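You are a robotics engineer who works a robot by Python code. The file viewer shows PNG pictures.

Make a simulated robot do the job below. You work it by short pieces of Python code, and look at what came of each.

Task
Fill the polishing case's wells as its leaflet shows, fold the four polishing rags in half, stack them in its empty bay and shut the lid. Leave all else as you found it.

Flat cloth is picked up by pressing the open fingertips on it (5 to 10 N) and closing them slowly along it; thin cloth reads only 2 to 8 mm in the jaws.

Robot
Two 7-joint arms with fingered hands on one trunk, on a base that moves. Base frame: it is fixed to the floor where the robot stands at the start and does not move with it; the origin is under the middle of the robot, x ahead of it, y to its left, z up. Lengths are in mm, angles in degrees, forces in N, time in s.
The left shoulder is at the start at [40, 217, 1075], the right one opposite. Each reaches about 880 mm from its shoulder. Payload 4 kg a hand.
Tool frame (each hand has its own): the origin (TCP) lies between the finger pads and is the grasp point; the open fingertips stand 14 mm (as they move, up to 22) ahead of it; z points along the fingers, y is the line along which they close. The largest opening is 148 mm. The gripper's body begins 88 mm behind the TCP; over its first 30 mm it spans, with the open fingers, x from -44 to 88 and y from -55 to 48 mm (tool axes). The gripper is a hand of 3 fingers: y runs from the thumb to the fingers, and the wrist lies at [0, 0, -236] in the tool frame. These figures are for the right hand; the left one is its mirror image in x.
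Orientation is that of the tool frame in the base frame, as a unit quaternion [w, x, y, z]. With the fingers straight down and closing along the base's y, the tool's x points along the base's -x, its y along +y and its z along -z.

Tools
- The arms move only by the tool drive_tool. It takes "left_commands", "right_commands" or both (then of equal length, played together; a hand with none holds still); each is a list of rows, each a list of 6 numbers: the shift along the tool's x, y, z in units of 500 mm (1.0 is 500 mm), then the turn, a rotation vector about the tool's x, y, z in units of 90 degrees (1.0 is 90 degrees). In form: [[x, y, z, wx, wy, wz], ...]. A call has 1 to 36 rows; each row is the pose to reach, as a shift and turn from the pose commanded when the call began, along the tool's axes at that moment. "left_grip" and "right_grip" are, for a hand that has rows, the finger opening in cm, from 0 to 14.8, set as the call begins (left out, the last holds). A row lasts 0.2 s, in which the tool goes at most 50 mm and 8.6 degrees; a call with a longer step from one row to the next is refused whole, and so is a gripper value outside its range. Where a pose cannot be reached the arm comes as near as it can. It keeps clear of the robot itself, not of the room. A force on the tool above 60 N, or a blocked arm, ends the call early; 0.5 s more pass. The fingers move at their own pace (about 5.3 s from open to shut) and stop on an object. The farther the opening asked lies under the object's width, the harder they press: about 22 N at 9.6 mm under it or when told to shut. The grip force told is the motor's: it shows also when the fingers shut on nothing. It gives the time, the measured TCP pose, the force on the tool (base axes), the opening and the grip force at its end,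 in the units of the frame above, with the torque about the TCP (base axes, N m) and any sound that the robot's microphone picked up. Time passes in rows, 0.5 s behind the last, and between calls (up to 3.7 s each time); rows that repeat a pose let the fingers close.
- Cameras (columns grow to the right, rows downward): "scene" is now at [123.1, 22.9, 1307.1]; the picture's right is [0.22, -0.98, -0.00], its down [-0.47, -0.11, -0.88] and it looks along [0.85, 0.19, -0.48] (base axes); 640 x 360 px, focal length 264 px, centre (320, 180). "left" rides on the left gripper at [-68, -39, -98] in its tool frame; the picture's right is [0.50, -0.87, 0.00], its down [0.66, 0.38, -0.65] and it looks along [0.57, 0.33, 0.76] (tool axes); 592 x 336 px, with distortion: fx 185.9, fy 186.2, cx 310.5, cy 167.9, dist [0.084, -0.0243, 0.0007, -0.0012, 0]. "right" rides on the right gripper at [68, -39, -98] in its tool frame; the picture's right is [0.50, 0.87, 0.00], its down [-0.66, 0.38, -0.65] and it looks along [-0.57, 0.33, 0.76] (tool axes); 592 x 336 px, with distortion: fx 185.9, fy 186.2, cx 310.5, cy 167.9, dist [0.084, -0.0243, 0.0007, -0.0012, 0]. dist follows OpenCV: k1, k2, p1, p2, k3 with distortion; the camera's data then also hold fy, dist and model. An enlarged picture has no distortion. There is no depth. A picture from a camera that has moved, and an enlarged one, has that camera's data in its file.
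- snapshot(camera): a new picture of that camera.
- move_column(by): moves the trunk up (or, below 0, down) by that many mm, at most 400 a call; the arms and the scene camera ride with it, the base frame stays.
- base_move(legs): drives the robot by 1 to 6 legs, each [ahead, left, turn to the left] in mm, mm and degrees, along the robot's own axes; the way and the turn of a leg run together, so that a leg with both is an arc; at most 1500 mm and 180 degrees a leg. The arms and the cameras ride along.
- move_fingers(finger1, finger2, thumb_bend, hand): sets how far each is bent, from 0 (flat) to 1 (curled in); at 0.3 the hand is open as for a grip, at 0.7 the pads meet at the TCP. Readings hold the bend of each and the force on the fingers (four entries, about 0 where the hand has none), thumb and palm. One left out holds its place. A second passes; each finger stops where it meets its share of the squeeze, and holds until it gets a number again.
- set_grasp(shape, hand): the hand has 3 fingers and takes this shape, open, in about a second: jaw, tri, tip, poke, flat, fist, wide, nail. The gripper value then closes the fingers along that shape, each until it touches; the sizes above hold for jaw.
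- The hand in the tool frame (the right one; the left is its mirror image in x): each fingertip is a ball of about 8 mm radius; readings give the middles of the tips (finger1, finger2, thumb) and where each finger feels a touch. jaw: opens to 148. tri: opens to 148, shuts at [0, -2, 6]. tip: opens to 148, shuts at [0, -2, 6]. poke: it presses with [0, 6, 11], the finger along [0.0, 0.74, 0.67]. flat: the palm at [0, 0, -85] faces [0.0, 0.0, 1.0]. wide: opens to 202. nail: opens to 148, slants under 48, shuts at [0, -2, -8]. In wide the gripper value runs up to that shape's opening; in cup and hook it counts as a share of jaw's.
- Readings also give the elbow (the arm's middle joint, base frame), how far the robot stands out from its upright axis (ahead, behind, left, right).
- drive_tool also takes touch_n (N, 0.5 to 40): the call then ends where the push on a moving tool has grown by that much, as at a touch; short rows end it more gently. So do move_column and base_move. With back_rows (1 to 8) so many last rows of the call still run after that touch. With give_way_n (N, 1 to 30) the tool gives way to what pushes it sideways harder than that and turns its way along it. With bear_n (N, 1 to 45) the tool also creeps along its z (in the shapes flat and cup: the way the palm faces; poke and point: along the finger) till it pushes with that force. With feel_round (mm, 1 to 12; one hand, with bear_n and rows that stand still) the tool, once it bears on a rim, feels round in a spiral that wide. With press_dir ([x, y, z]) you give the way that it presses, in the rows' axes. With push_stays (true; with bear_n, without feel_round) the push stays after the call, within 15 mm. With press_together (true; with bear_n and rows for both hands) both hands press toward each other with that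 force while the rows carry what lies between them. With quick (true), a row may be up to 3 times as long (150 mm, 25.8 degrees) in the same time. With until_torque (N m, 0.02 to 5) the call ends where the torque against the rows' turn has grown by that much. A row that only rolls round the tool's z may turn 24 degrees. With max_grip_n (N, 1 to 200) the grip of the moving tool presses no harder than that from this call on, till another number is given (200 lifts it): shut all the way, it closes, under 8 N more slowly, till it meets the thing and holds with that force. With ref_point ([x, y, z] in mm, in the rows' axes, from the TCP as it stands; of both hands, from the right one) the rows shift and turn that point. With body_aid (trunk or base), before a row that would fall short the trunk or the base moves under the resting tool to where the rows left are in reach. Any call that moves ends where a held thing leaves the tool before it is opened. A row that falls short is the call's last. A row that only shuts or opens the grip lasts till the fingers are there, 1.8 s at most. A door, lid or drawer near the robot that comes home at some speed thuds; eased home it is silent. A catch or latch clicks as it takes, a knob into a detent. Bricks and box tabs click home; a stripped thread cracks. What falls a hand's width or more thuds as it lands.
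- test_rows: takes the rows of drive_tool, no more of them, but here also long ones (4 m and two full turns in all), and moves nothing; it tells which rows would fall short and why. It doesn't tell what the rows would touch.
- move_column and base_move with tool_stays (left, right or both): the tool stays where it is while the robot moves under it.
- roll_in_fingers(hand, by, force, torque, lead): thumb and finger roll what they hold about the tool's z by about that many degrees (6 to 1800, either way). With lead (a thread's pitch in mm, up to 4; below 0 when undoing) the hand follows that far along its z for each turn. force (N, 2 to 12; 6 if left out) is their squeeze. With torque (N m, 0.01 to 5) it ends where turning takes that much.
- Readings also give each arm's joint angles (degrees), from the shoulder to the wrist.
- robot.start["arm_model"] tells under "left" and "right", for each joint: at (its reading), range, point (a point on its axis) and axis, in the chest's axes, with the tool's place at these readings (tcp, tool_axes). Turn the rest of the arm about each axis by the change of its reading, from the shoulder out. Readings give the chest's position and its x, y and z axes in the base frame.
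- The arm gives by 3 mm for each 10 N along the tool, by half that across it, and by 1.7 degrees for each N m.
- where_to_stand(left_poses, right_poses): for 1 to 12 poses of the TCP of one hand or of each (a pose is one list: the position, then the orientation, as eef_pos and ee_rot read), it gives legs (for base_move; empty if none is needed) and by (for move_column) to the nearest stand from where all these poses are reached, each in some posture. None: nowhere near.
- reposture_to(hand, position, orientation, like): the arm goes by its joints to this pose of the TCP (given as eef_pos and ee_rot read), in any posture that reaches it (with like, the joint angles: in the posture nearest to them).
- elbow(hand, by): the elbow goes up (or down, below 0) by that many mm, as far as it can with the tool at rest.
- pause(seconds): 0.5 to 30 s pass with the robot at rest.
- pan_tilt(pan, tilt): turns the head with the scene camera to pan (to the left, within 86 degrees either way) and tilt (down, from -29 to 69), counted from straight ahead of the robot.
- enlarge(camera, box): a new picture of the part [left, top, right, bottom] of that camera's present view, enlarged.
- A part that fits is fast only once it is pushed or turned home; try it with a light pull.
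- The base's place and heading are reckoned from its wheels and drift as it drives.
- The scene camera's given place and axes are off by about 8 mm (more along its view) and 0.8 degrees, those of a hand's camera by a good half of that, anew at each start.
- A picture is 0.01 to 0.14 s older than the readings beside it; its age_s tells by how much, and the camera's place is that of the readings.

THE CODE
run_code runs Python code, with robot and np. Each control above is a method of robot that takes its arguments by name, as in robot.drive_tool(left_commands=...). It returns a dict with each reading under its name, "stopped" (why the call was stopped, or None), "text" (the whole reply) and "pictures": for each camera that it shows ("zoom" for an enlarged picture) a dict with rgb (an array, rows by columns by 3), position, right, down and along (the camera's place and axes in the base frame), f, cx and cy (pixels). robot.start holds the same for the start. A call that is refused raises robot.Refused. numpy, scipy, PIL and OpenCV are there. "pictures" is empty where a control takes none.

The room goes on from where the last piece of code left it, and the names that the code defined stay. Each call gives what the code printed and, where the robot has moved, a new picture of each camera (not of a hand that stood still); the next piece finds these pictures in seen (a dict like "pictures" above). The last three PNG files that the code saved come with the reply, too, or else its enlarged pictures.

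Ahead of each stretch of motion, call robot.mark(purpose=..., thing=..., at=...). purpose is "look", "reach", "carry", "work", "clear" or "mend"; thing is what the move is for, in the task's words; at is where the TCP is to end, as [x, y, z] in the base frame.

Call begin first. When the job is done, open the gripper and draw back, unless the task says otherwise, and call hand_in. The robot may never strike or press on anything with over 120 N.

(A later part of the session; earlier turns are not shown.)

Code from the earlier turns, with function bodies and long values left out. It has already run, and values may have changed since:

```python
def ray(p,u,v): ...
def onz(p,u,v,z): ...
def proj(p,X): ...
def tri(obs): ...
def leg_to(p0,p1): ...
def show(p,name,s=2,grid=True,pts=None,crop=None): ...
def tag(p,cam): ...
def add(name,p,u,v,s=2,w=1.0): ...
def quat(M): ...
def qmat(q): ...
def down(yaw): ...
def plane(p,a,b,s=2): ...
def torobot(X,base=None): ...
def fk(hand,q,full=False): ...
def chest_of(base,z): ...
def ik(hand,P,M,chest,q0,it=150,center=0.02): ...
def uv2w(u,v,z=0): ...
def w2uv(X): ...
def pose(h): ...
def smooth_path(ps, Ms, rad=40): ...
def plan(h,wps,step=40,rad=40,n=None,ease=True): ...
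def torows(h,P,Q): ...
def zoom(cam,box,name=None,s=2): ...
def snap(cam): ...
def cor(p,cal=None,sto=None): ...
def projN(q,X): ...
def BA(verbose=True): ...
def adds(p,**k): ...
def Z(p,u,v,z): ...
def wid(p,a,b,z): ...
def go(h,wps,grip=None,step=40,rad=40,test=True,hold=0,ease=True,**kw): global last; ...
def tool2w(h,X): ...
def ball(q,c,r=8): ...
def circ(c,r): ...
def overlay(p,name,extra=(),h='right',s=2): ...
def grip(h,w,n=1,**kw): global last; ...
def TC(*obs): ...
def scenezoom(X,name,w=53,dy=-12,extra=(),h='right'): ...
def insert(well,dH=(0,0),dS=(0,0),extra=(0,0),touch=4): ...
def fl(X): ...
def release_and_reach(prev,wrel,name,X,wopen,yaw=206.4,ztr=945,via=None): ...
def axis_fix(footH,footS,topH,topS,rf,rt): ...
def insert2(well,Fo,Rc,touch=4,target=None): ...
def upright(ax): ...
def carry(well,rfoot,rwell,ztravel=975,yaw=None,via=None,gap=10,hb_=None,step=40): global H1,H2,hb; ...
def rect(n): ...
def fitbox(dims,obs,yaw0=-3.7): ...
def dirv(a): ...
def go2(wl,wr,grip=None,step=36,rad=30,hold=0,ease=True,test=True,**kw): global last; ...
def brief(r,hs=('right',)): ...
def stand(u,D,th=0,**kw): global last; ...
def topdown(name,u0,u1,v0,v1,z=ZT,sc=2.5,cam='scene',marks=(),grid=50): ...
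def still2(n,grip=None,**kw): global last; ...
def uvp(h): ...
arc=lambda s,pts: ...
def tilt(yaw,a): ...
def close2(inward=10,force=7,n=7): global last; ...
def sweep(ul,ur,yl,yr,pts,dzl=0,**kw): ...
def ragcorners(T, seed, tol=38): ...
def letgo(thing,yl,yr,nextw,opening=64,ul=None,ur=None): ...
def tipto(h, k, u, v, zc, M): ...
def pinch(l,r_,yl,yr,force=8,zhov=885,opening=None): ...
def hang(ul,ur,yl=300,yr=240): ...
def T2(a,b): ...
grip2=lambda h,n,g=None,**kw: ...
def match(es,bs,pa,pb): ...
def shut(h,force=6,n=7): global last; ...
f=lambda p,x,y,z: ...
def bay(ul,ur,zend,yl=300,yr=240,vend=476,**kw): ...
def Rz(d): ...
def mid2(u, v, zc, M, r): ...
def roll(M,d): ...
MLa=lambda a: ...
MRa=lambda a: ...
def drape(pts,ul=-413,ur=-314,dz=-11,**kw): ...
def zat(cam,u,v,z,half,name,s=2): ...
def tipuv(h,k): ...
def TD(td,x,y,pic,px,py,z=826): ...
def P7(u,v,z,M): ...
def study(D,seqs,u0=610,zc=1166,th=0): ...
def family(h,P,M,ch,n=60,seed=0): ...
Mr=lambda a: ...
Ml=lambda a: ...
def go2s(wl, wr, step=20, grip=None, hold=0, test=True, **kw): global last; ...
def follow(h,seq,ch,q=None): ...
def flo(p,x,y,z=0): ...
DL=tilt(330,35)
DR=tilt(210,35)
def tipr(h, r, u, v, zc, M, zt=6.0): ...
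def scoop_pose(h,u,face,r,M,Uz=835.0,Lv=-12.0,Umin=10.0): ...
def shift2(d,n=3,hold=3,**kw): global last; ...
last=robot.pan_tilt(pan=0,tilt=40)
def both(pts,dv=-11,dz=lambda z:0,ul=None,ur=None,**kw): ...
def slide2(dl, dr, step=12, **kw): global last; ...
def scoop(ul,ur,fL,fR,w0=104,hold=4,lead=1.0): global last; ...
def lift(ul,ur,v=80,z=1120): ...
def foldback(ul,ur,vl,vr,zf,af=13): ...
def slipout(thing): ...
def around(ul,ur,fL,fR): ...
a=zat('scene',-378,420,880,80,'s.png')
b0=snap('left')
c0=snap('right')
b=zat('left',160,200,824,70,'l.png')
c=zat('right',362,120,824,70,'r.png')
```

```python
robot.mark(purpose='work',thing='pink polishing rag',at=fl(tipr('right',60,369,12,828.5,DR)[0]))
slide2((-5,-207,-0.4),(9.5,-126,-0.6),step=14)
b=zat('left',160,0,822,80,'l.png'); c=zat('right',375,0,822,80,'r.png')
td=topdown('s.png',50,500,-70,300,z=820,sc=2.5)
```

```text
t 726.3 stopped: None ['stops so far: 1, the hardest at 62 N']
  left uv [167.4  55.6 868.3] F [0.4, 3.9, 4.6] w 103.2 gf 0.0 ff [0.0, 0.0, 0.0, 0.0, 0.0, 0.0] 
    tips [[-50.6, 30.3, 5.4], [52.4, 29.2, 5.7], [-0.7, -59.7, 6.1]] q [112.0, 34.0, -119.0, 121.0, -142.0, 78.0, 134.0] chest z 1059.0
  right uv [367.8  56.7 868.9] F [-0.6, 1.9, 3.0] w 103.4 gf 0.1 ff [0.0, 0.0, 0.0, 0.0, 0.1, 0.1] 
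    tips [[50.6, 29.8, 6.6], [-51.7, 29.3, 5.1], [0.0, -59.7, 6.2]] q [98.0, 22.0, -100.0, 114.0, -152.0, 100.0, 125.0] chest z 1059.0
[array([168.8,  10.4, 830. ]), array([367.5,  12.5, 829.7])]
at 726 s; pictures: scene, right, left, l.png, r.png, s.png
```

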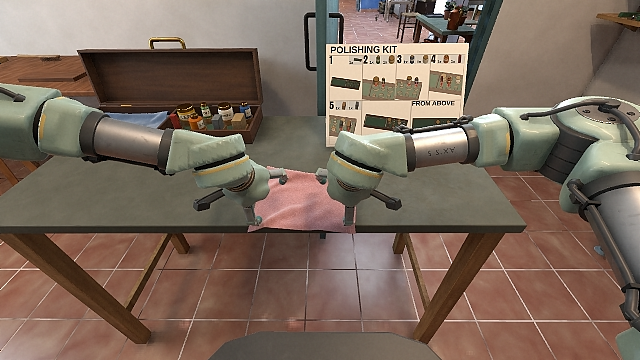

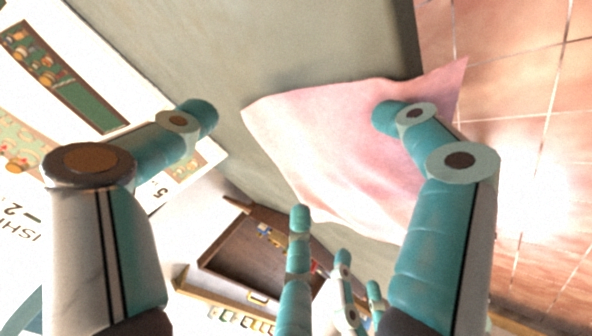

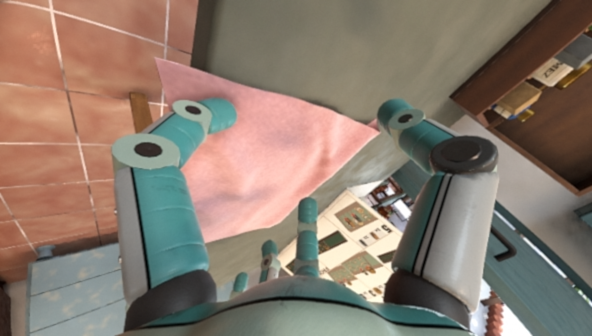

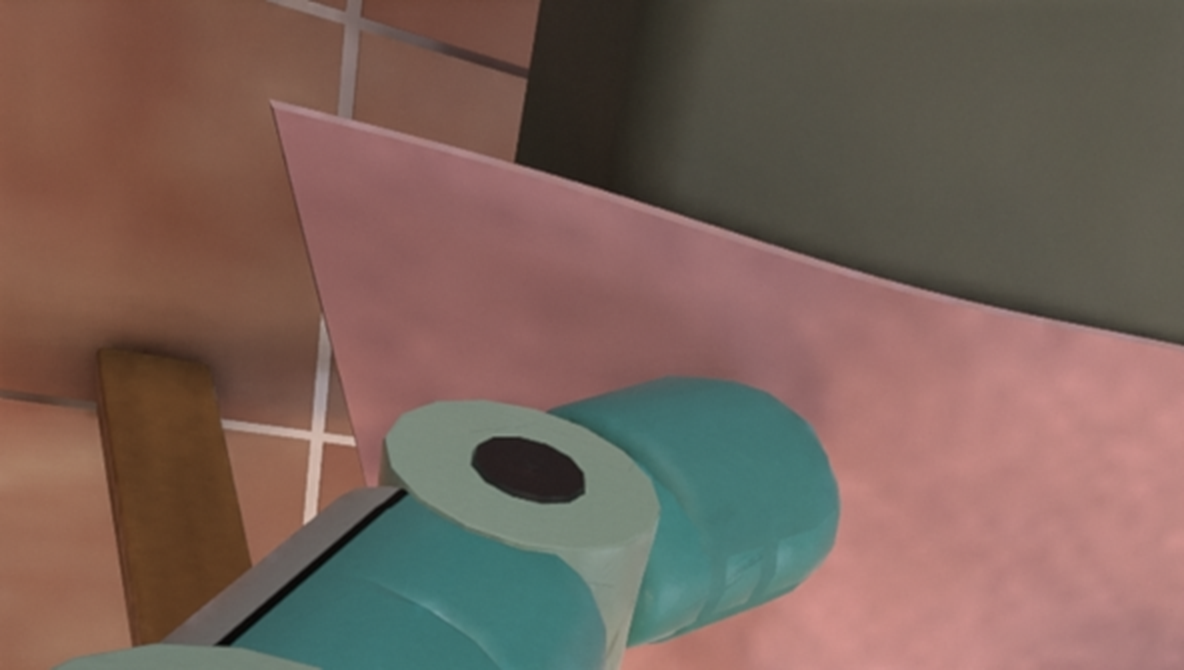

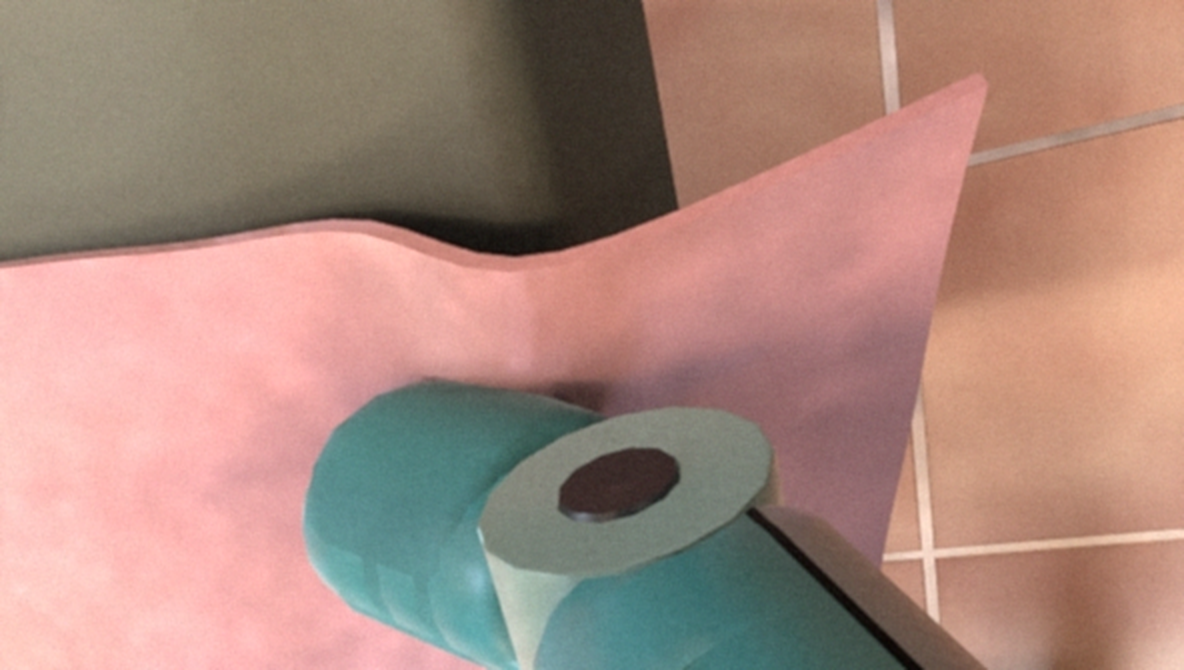

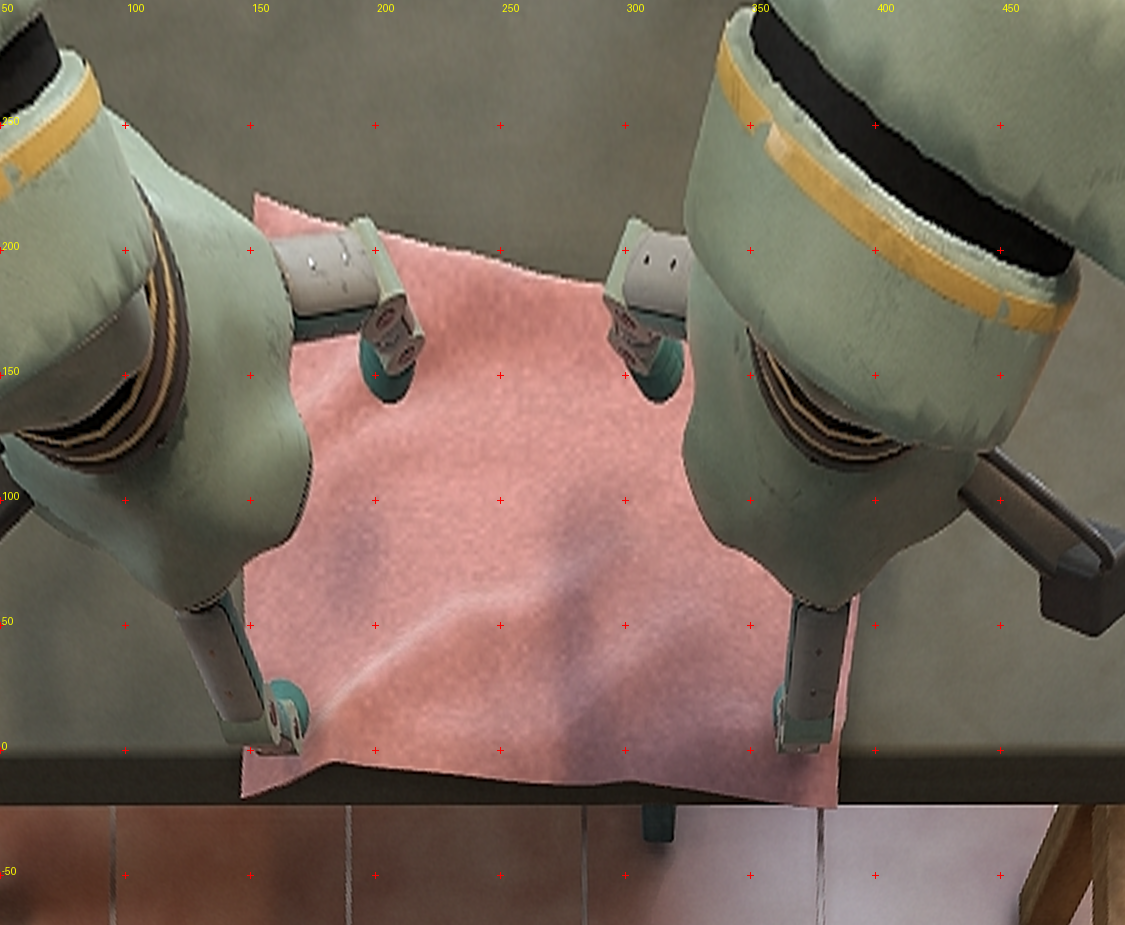

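```python
print('face L',f(b,541,0,793),f(b,517,160,793),'R',f(c,642,0,793),f(c,678,205,793))
print(TD(td,241,798,b,271,101,z=820),TD(td,837,808,c,983,75,z=820))
for z in (816,822,828): print(z,f(b,365,480,z),f(c,883,565,z))
```

```text
face L [148.1   1.9 793. ] [161.7   2.1 793. ] R [385.    2.9 793. ] [368.6   2.9 793. ]
(array([147.6, -19.6, 821.9]), 2.2) (array([384.6, -20.7, 817.8]), 1.7)
816 [180.  -10.6 816. ] [348.3 -12.8 816. ]
822 [175.6 -11.8 822. ] [353.1 -14.  822. ]
828 [171.2 -13.1 828. ] [357.9 -15.3 828. ]
at 726 s; pictures: none, as the robot has not moved
```

```python
FL,FR=2.0,2.9; ul,ur=167,366
robot.mark(purpose='work',thing='pink polishing rag',at=fl(tipr('right',60,367,7,828.5,DR)[0]))
slide2((0,-8,0),(0,-5,0),step=8)
robot.mark(purpose='reach',thing='pink polishing rag',at=fl(tipr('right',60,ur,FR-13,784,DR)[0]))
around(ul,ur,FL,FR)
print([tipuv(h,k) for h in ('left','right') for k in range(3)])
td=topdown('s.png',50,500,-100,260,z=815,sc=2.5)
b=zat('left',160,-10,812,80,'l.png'); c=zat('right',375,-10,812,80,'r.png')
```

```text
t 727.2 stopped: None ['stops so far: 1, the hardest at 62 N']
  left uv [166.9  47.  868.4] F [0.8, 3.9, 4.8] w 103.7 gf 0.0 ff [0.1, 0.0, 0.0, 0.0, 0.1, 0.1] 
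    tips [[-50.6, 30.3, 5.4], [52.4, 29.2, 5.7], [-0.7, -59.7, 6.1]] q [113.0, 34.0, -119.0, 123.0, -142.0, 79.0, 135.0] chest z 1057.7
  right uv [368.   51.9 869.4] F [-0.3, 2.2, 3.4] w 103.8 gf 0.0 ff [0.0, 0.0, 0.0, 0.0, 0.0, 0.0] 
    tips [[51.9, 30.1, 5.7], [-51.7, 29.3, 5.1], [0.0, -59.7, 6.2]] q [100.0, 22.0, -101.0, 115.0, -151.0, 100.0, 127.0] chest z 1057.7
[array([168.2,   1.8, 830.1]), array([368. ,   6.2, 830.1])]
t 730.9 stopped: None ['stops so far: 1, the hardest at 62 N']
  left uv [166.8  35.  821.5] F [0.3, 0.0, -0.7] w 106.6 gf 0.2 ff [0.0, 0.0, 0.0, 0.0, 0.0, 0.0] 
    tips [[-53.1, 31.6, 5.9], [52.4, 29.2, 5.7], [-0.7, -59.7, 6.1]] q [107.0, 34.0, -122.0, 125.0, -151.0, 80.0, 140.0] chest z 1060.6
  right uv [366.1  34.3 821.2] F [-0.2, -2.2, -1.7] w 106.9 gf 0.1 ff [0.0, 0.0, 0.0, 0.0, 0.1, 0.0] 
    tips [[53.1, 30.0, 5.8], [-51.7, 29.3, 5.1], [0.0, -59.7, 6.2]] q [94.0, 21.0, -104.0, 118.0, -158.0, 101.0, 132.0] chest z 1060.6
[array([167.5, -12.3, 781.4]), array([218.4,  63.5, 834.3]), array([114.8,  62.6, 833.2]), array([366.6, -12.5, 781.6]), array([314.9,  62.1, 834. ]), array([417.8,  62.1, 833.4])]
at 731 s; pictures: scene, right, left, s.png, l.png, r.png
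```

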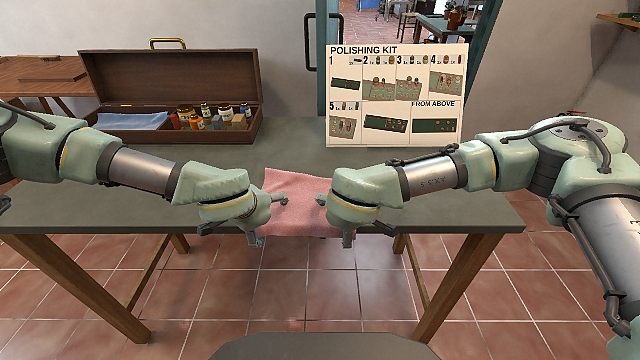

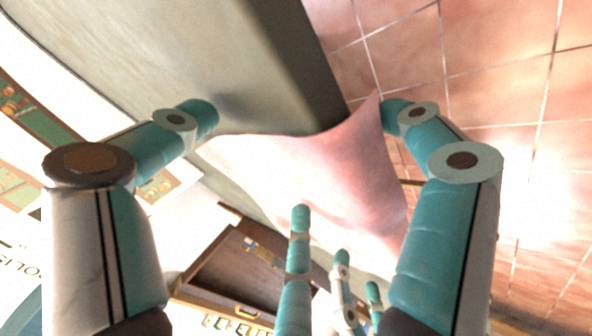

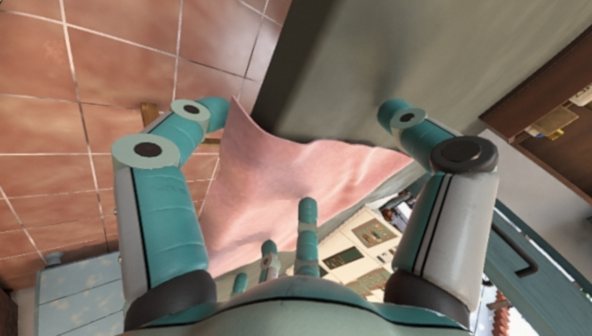

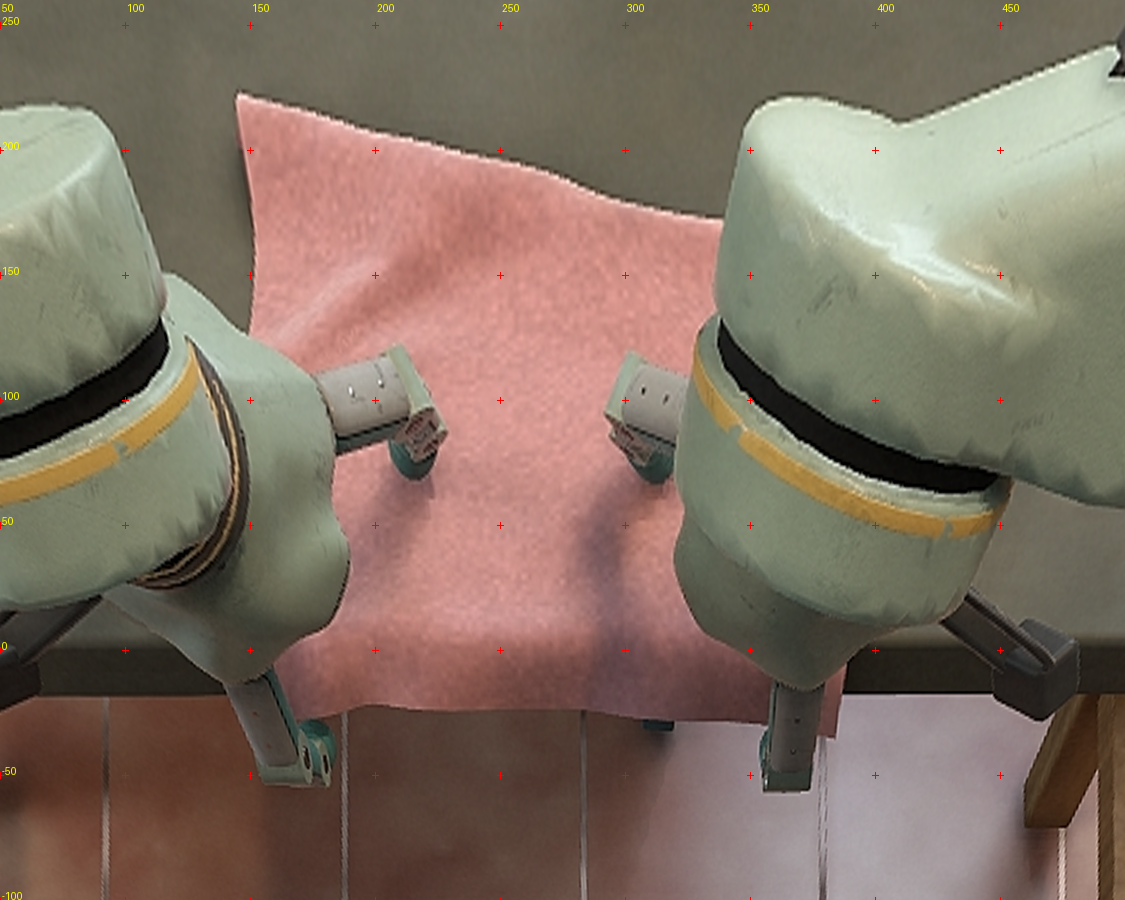

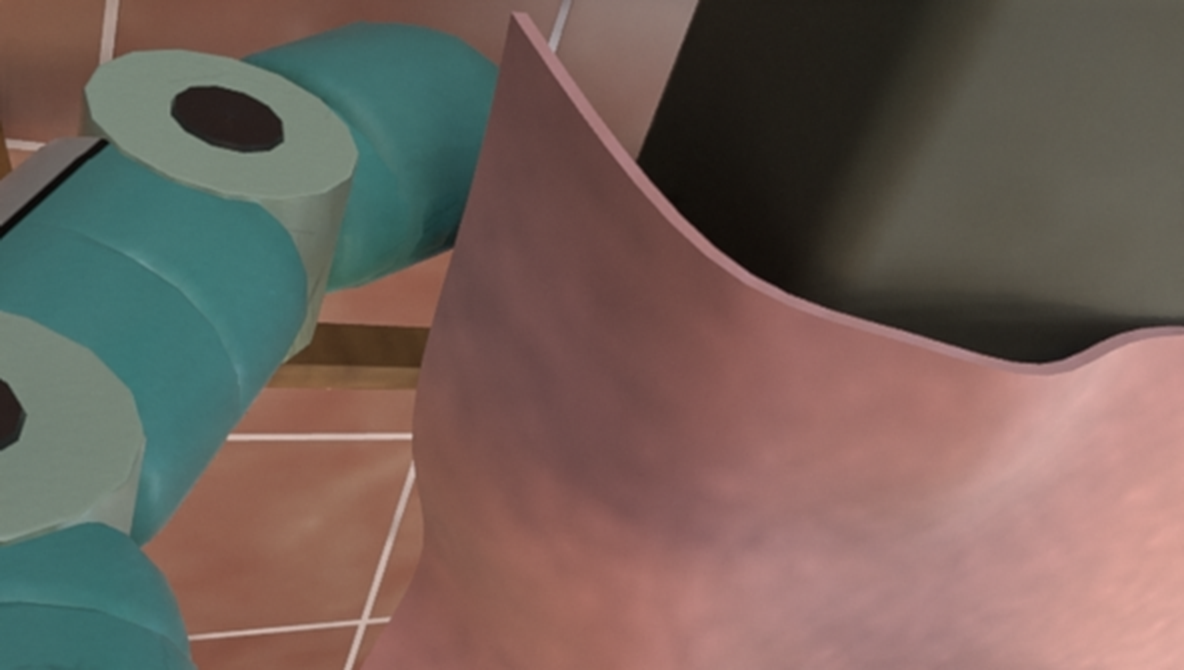

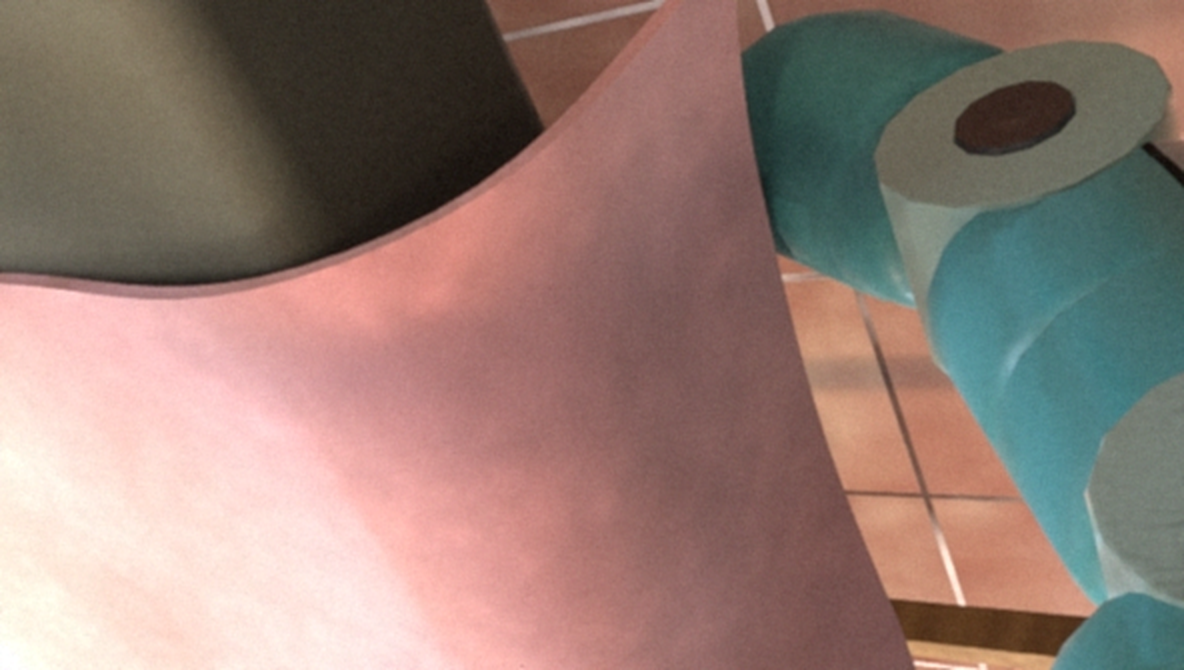

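```python
robot.mark(purpose='reach',thing='pink polishing rag',at=fl(scoop_pose('right',ur,FR,9.5,DR,Uz=841,Umin=11)))
scoop(ul,ur,FL,FR,lead=2.0)
b=zat('left',ul,0,835,70,'l.png'); c=zat('right',ur,0,835,70,'r.png')
```

```text
t 736.2 stopped: None ['stops so far: 1, the hardest at 62 N']
  left uv [167.    5.6 842.7] F [0.1, 0.4, -1.0] w 0.0 gf 20.5 ff [0.0, 0.0, 0.0, 0.0, 0.1, 0.0] 
    tips [[-11.1, 7.1, 5.1], [2.8, 4.5, 6.7], [0.1, -3.7, 5.8]] q [111.0, 34.0, -122.0, 132.0, -151.0, 84.0, 143.0] chest z 1055.7
  right uv [365.7   6.5 842.9] F [0.2, -2.1, -1.3] w 0.0 gf 10.6 ff [0.0, 0.0, 0.0, 0.1, 0.1, 0.0] 
    tips [[11.1, 8.4, 4.7], [-1.3, 5.7, 7.9], [-0.6, -5.2, 6.0]] q [98.0, 21.0, -104.0, 124.0, -156.0, 104.0, 134.0] chest z 1055.7
[array([167.6,  -2.2, 830.9]), array([172.3,   9.6, 837.3]), array([163.8,  10.5, 839.1]), array([364. ,  -2.2, 831.1]), array([360.2,   9.6, 835.4]), array([370. ,  12.4, 839.8])]
at 736 s; pictures: scene, right, left, l.png, r.png
```

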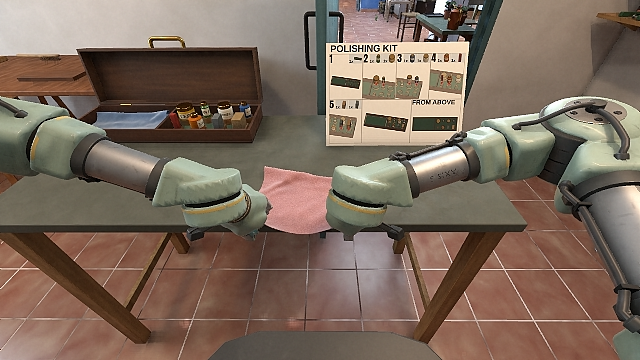

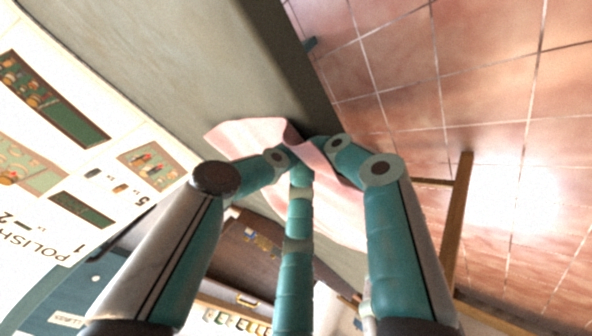

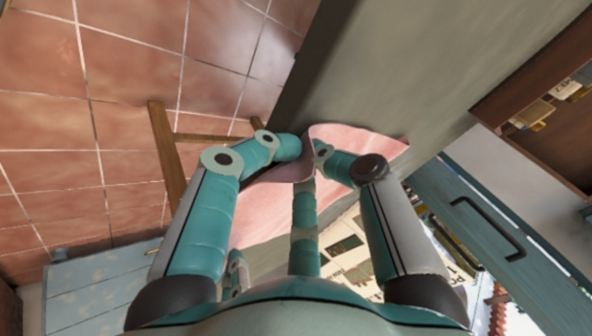

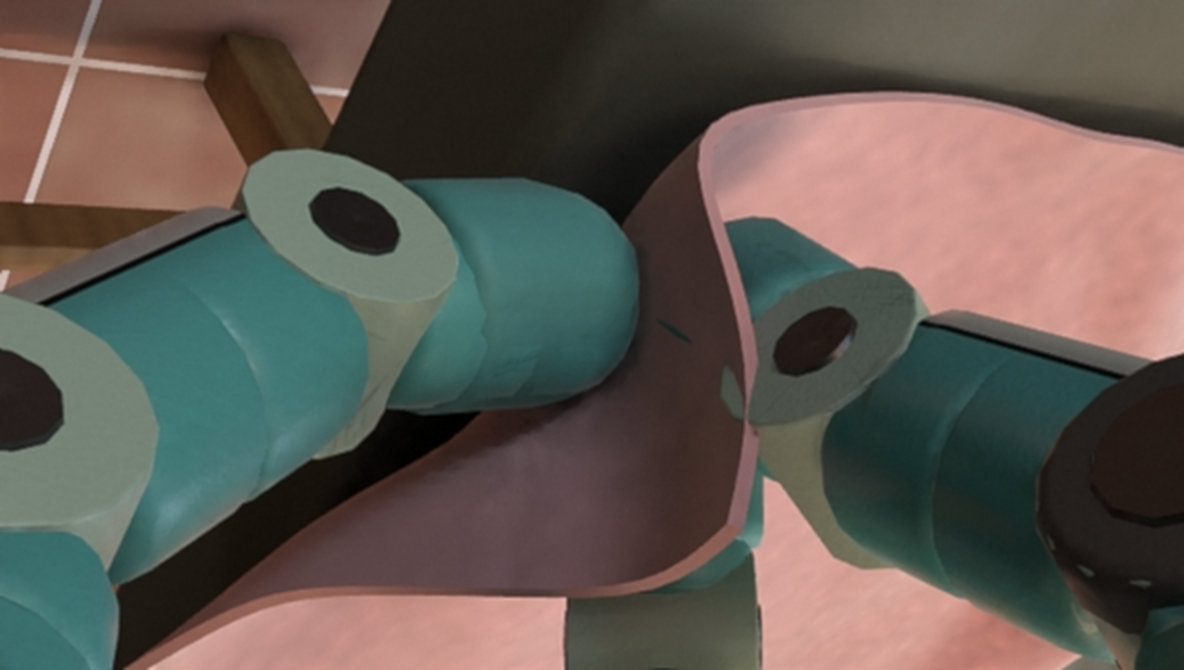

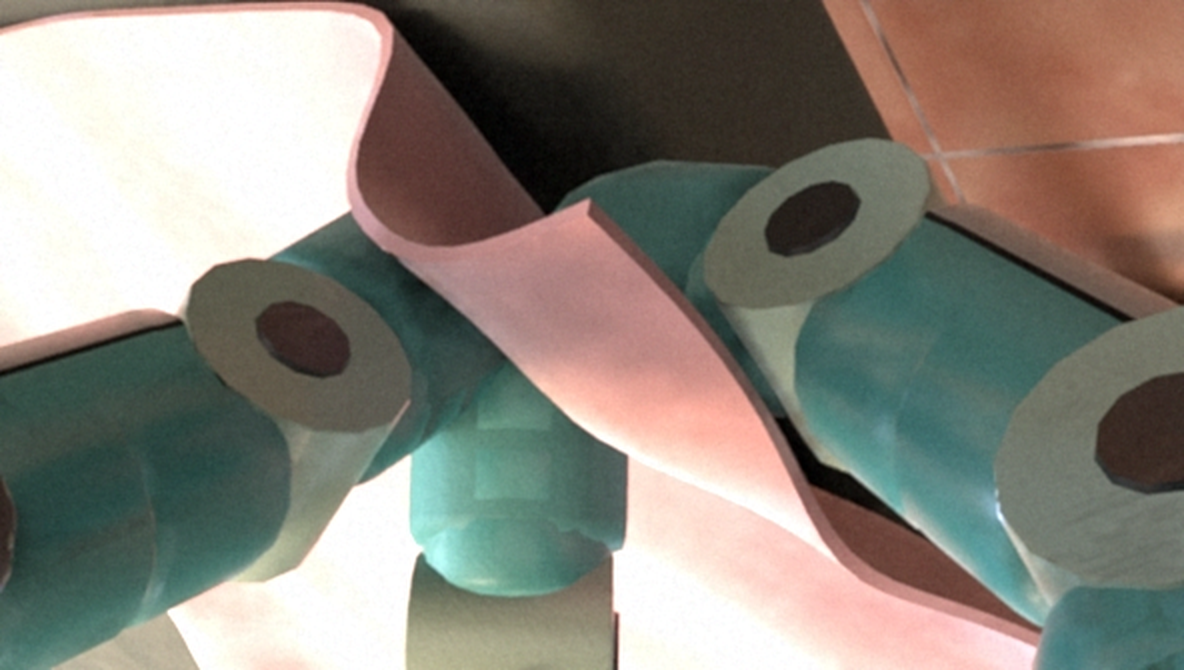

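```python
robot.mark(purpose='carry',thing='pink polishing rag',at=fl(uv2w(360,80,1120)))
lift(164,360)
```

```text
t 739.2 stopped: None ['stops so far: 1, the hardest at 62 N']
  left uv [ 163.9   81.1 1119.7] F [-0.3, 0.0, -0.8] w 0.0 gf 19.9 ff [0.0, 0.1, 0.0, 0.0, 0.1, 0.1] 
    tips [[-11.1, 7.1, 5.1], [2.8, 4.5, 6.7], [0.1, -3.7, 5.8]] q [135.0, 27.0, -111.0, 85.0, -100.0, 96.0, 82.0] chest z 1055.9
  right uv [ 360.9   78.9 1120.2] F [0.0, -1.5, -1.5] w 0.0 gf 20.0 ff [0.0, 0.1, 0.0, 0.0, 0.0, 0.0] 
    tips [[10.7, 6.2, 3.8], [-1.3, 5.7, 7.9], [0.0, -3.7, 6.5]] q [124.0, 15.0, -91.0, 78.0, -120.0, 113.0, 88.0] chest z 1055.9
at 740 s; pictures: scene, right, left
```

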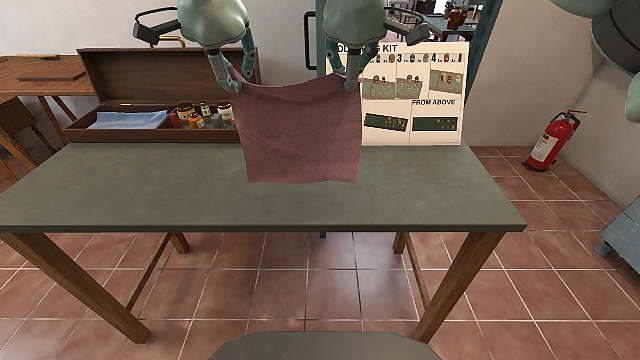

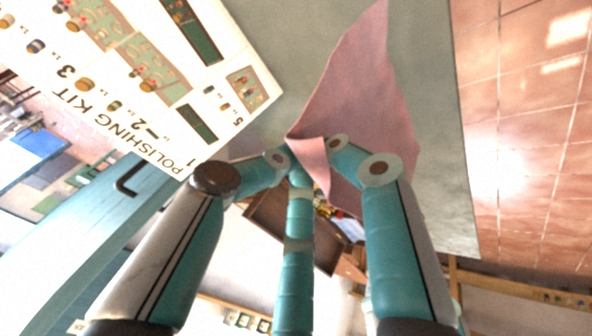

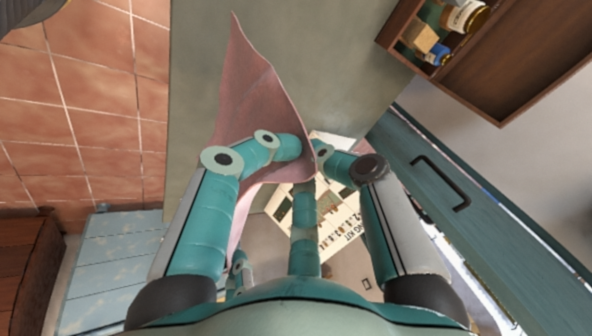

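```python
robot.mark(purpose='carry',thing='pink polishing rag',at=fl(uv2w(-276,310,1120)))
stand(-298,266,th=2.0)
brief(last,('left','right'))
```

```text
base None [-293.9 -255.5] heading off 1.2
t 744.5 stopped: None ['stops so far: 1, the hardest at 62 N']
  left uv [-464.3  318.2 1119.8] F [0.1, 0.2, -0.7] w 0.0 gf 20.1 ff [0.1, 0.0, 0.0, 0.0, 0.0, 0.0] 
    tips [[-11.1, 7.1, 5.1], [2.8, 4.5, 6.7], [0.1, -3.7, 5.8]] q [135.0, 27.0, -111.0, 85.0, -100.0, 96.0, 82.0] chest z 1055.9
  right uv [-267.3  320.1 1120. ] F [-0.2, -1.0, -1.1] w 0.0 gf 19.9 ff [0.0, 0.0, 0.0, 0.1, 0.1, 0.0] 
    tips [[10.7, 6.2, 3.8], [-1.3, 5.7, 7.9], [0.0, -3.7, 6.5]] q [124.0, 15.0, -91.0, 78.0, -120.0, 113.0, 89.0] chest z 1055.9
at 745 s; pictures: scene, right, left
```

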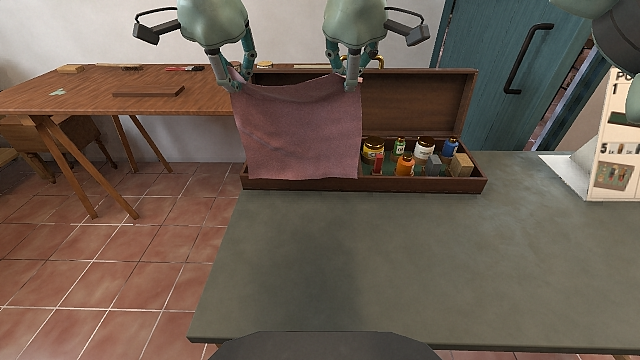

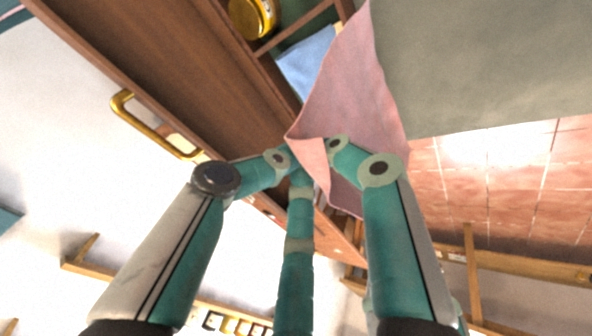

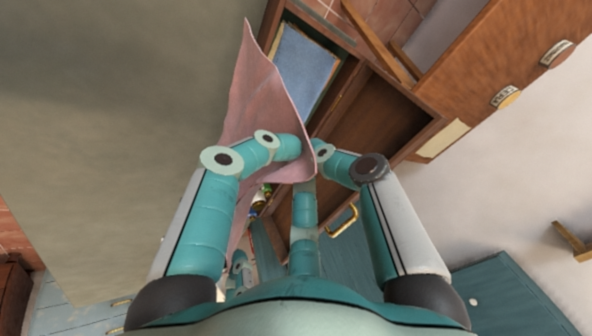

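```python
a=zoom('scene',[215,115,405,222],'s.png'); b=zoom('left',[190,0,390,113],'l.png'); c=zoom('right',[240,0,440,113],'r.png')
```

```text
at 746 s; pictures: s.png, l.png, r.png
```

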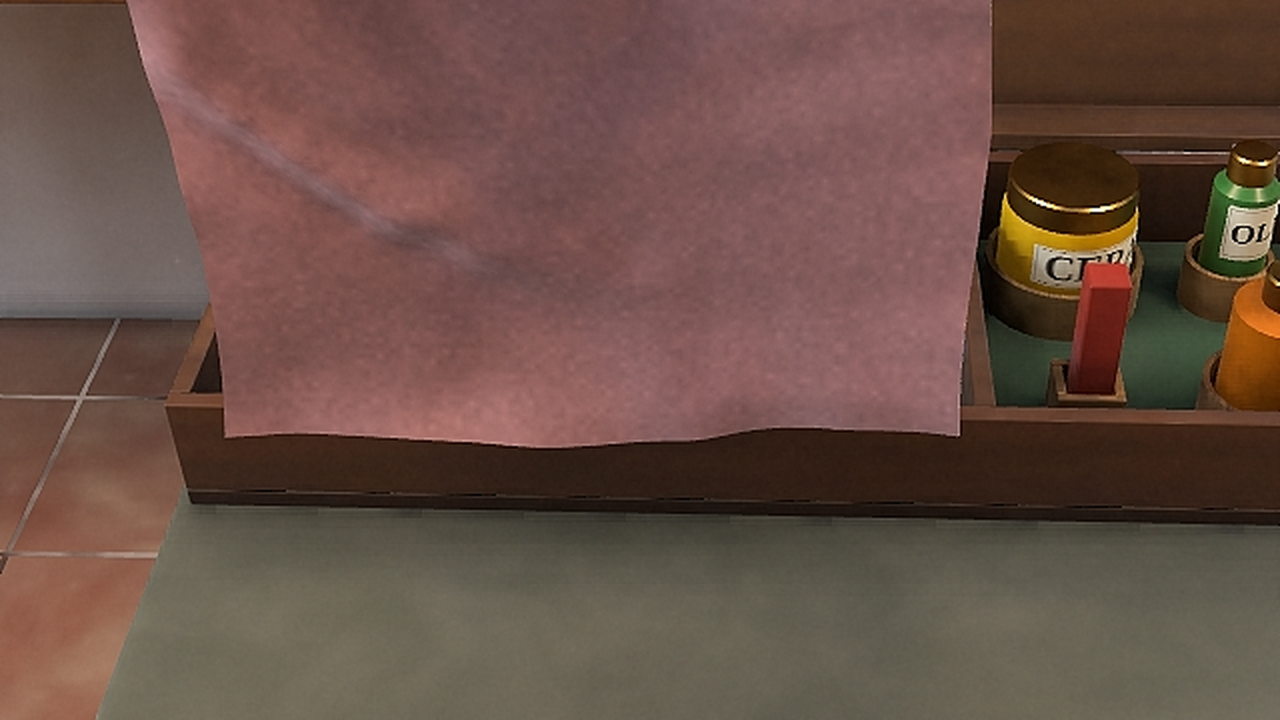

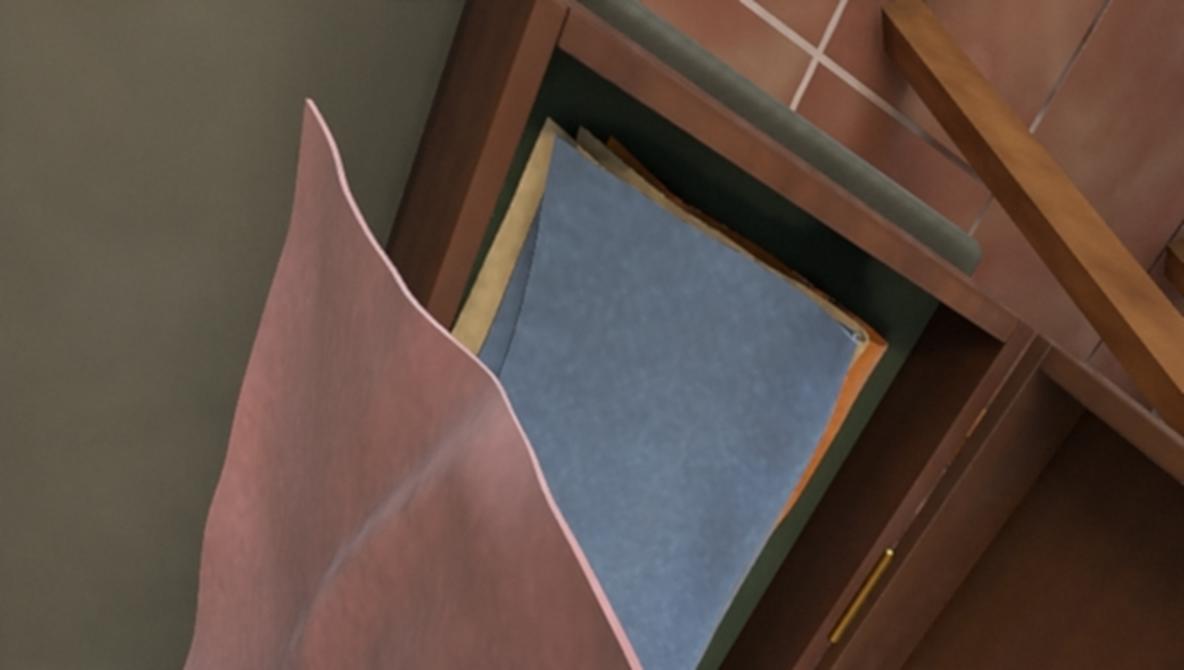

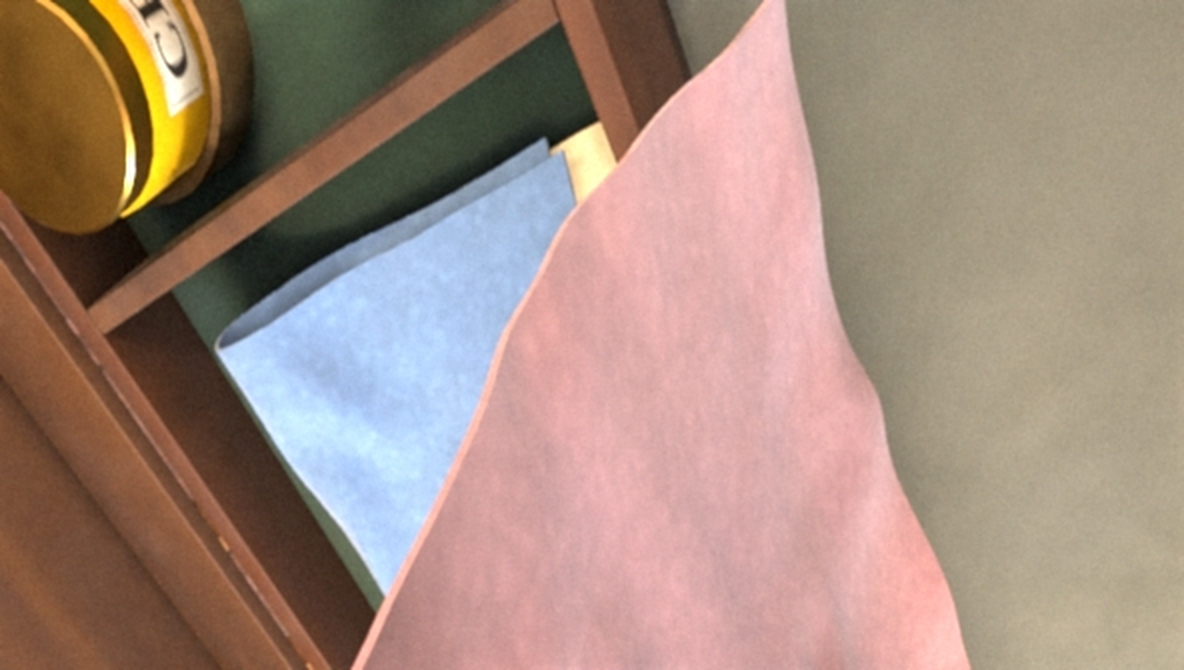

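```python
print('pink bottom',T2((b,308,99),(a,225,437)),T2((c,783,-18),(a,960,436)))
print(uvp('left'),uvp('right'))
print('rim L',f(b,558,47,867),f(b,1004,343,867),'rim R',f(c,561,22,867),f(c,103,335,867))
print('blue',f(b,556,135,843),f(b,855,345,860),f(c,563,153,843),f(c,218,348,858))
```

```text
pink bottom (array([-483.1,  307.8,  892.3]), ([1.3, 1.3],)) (array([-237.5,  305.6,  897.9]), ([1.4, 1.4],))
[-464.3  318.2 1119.8] [-267.3  320.1 1120. ]
rim L [-512.7  363.5  867. ] [-510.9  533.5  867. ] rim R [-225.6  359.3  867. ] [-223.5  530.1  867. ]
blue [-494.   379.8  843. ] [-488.   486.6  860. ] [-251.5  380.5  843. ] [-245.   500.8  858. ]
at 746 s; pictures: none, as the robot has not moved
```

```python
UL,UR=-474,-277
robot.mark(purpose='carry',thing='pink polishing rag',at=fl(uv2w(UR,499,958)))
pl=[(358,1121,25),(382,1105,25),(386,1077,25),(395,1064,25),(432,1030,27),(471,991,30),(500,963,32)]
pr=[(360,1119,25),(384,1100,25),(388,1071,25),(398,1059,25),(434,1025,27),(471,986,30),(499,958,32)]
go2s([(uv2w(UL,v,z),tilt(328,a_)) for v,z,a_ in pl],[(uv2w(UR,v,z),tilt(208,a_)) for v,z,a_ in pr],step=15)
b=zat('left',-490,400,845,90,'l.png'); c=zat('right',-265,400,845,90,'r.png'); a=zat('scene',-370,425,880,80,'s.png')
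```

```text
t 751.5 stopped: None ['stops so far: 1, the hardest at 62 N']
  left uv [-473.   499.1  963.4] F [0.4, -0.1, -0.6] w 0.0 gf 20.1 ff [0.0, 0.1, 0.0, 0.0, 0.0, 0.1] 
    tips [[-11.1, 7.1, 5.1], [2.8, 4.5, 6.7], [0.1, -3.7, 5.8]] q [109.0, 17.0, -111.0, 55.0, -106.0, 73.0, 76.0] chest z 1055.9
  right uv [-276.7  498.6  957.9] F [0.1, -1.9, -1.2] w 0.0 gf 20.0 ff [0.0, 0.0, 0.0, 0.0, 0.1, 0.1] 
    tips [[10.7, 6.2, 3.8], [-1.3, 5.7, 7.9], [0.0, -3.7, 6.5]] q [102.0, 2.0, -94.0, 45.0, -128.0, 86.0, 83.0] chest z 1055.9
at 751 s; pictures: scene, right, left, l.png, r.png, s.png
```

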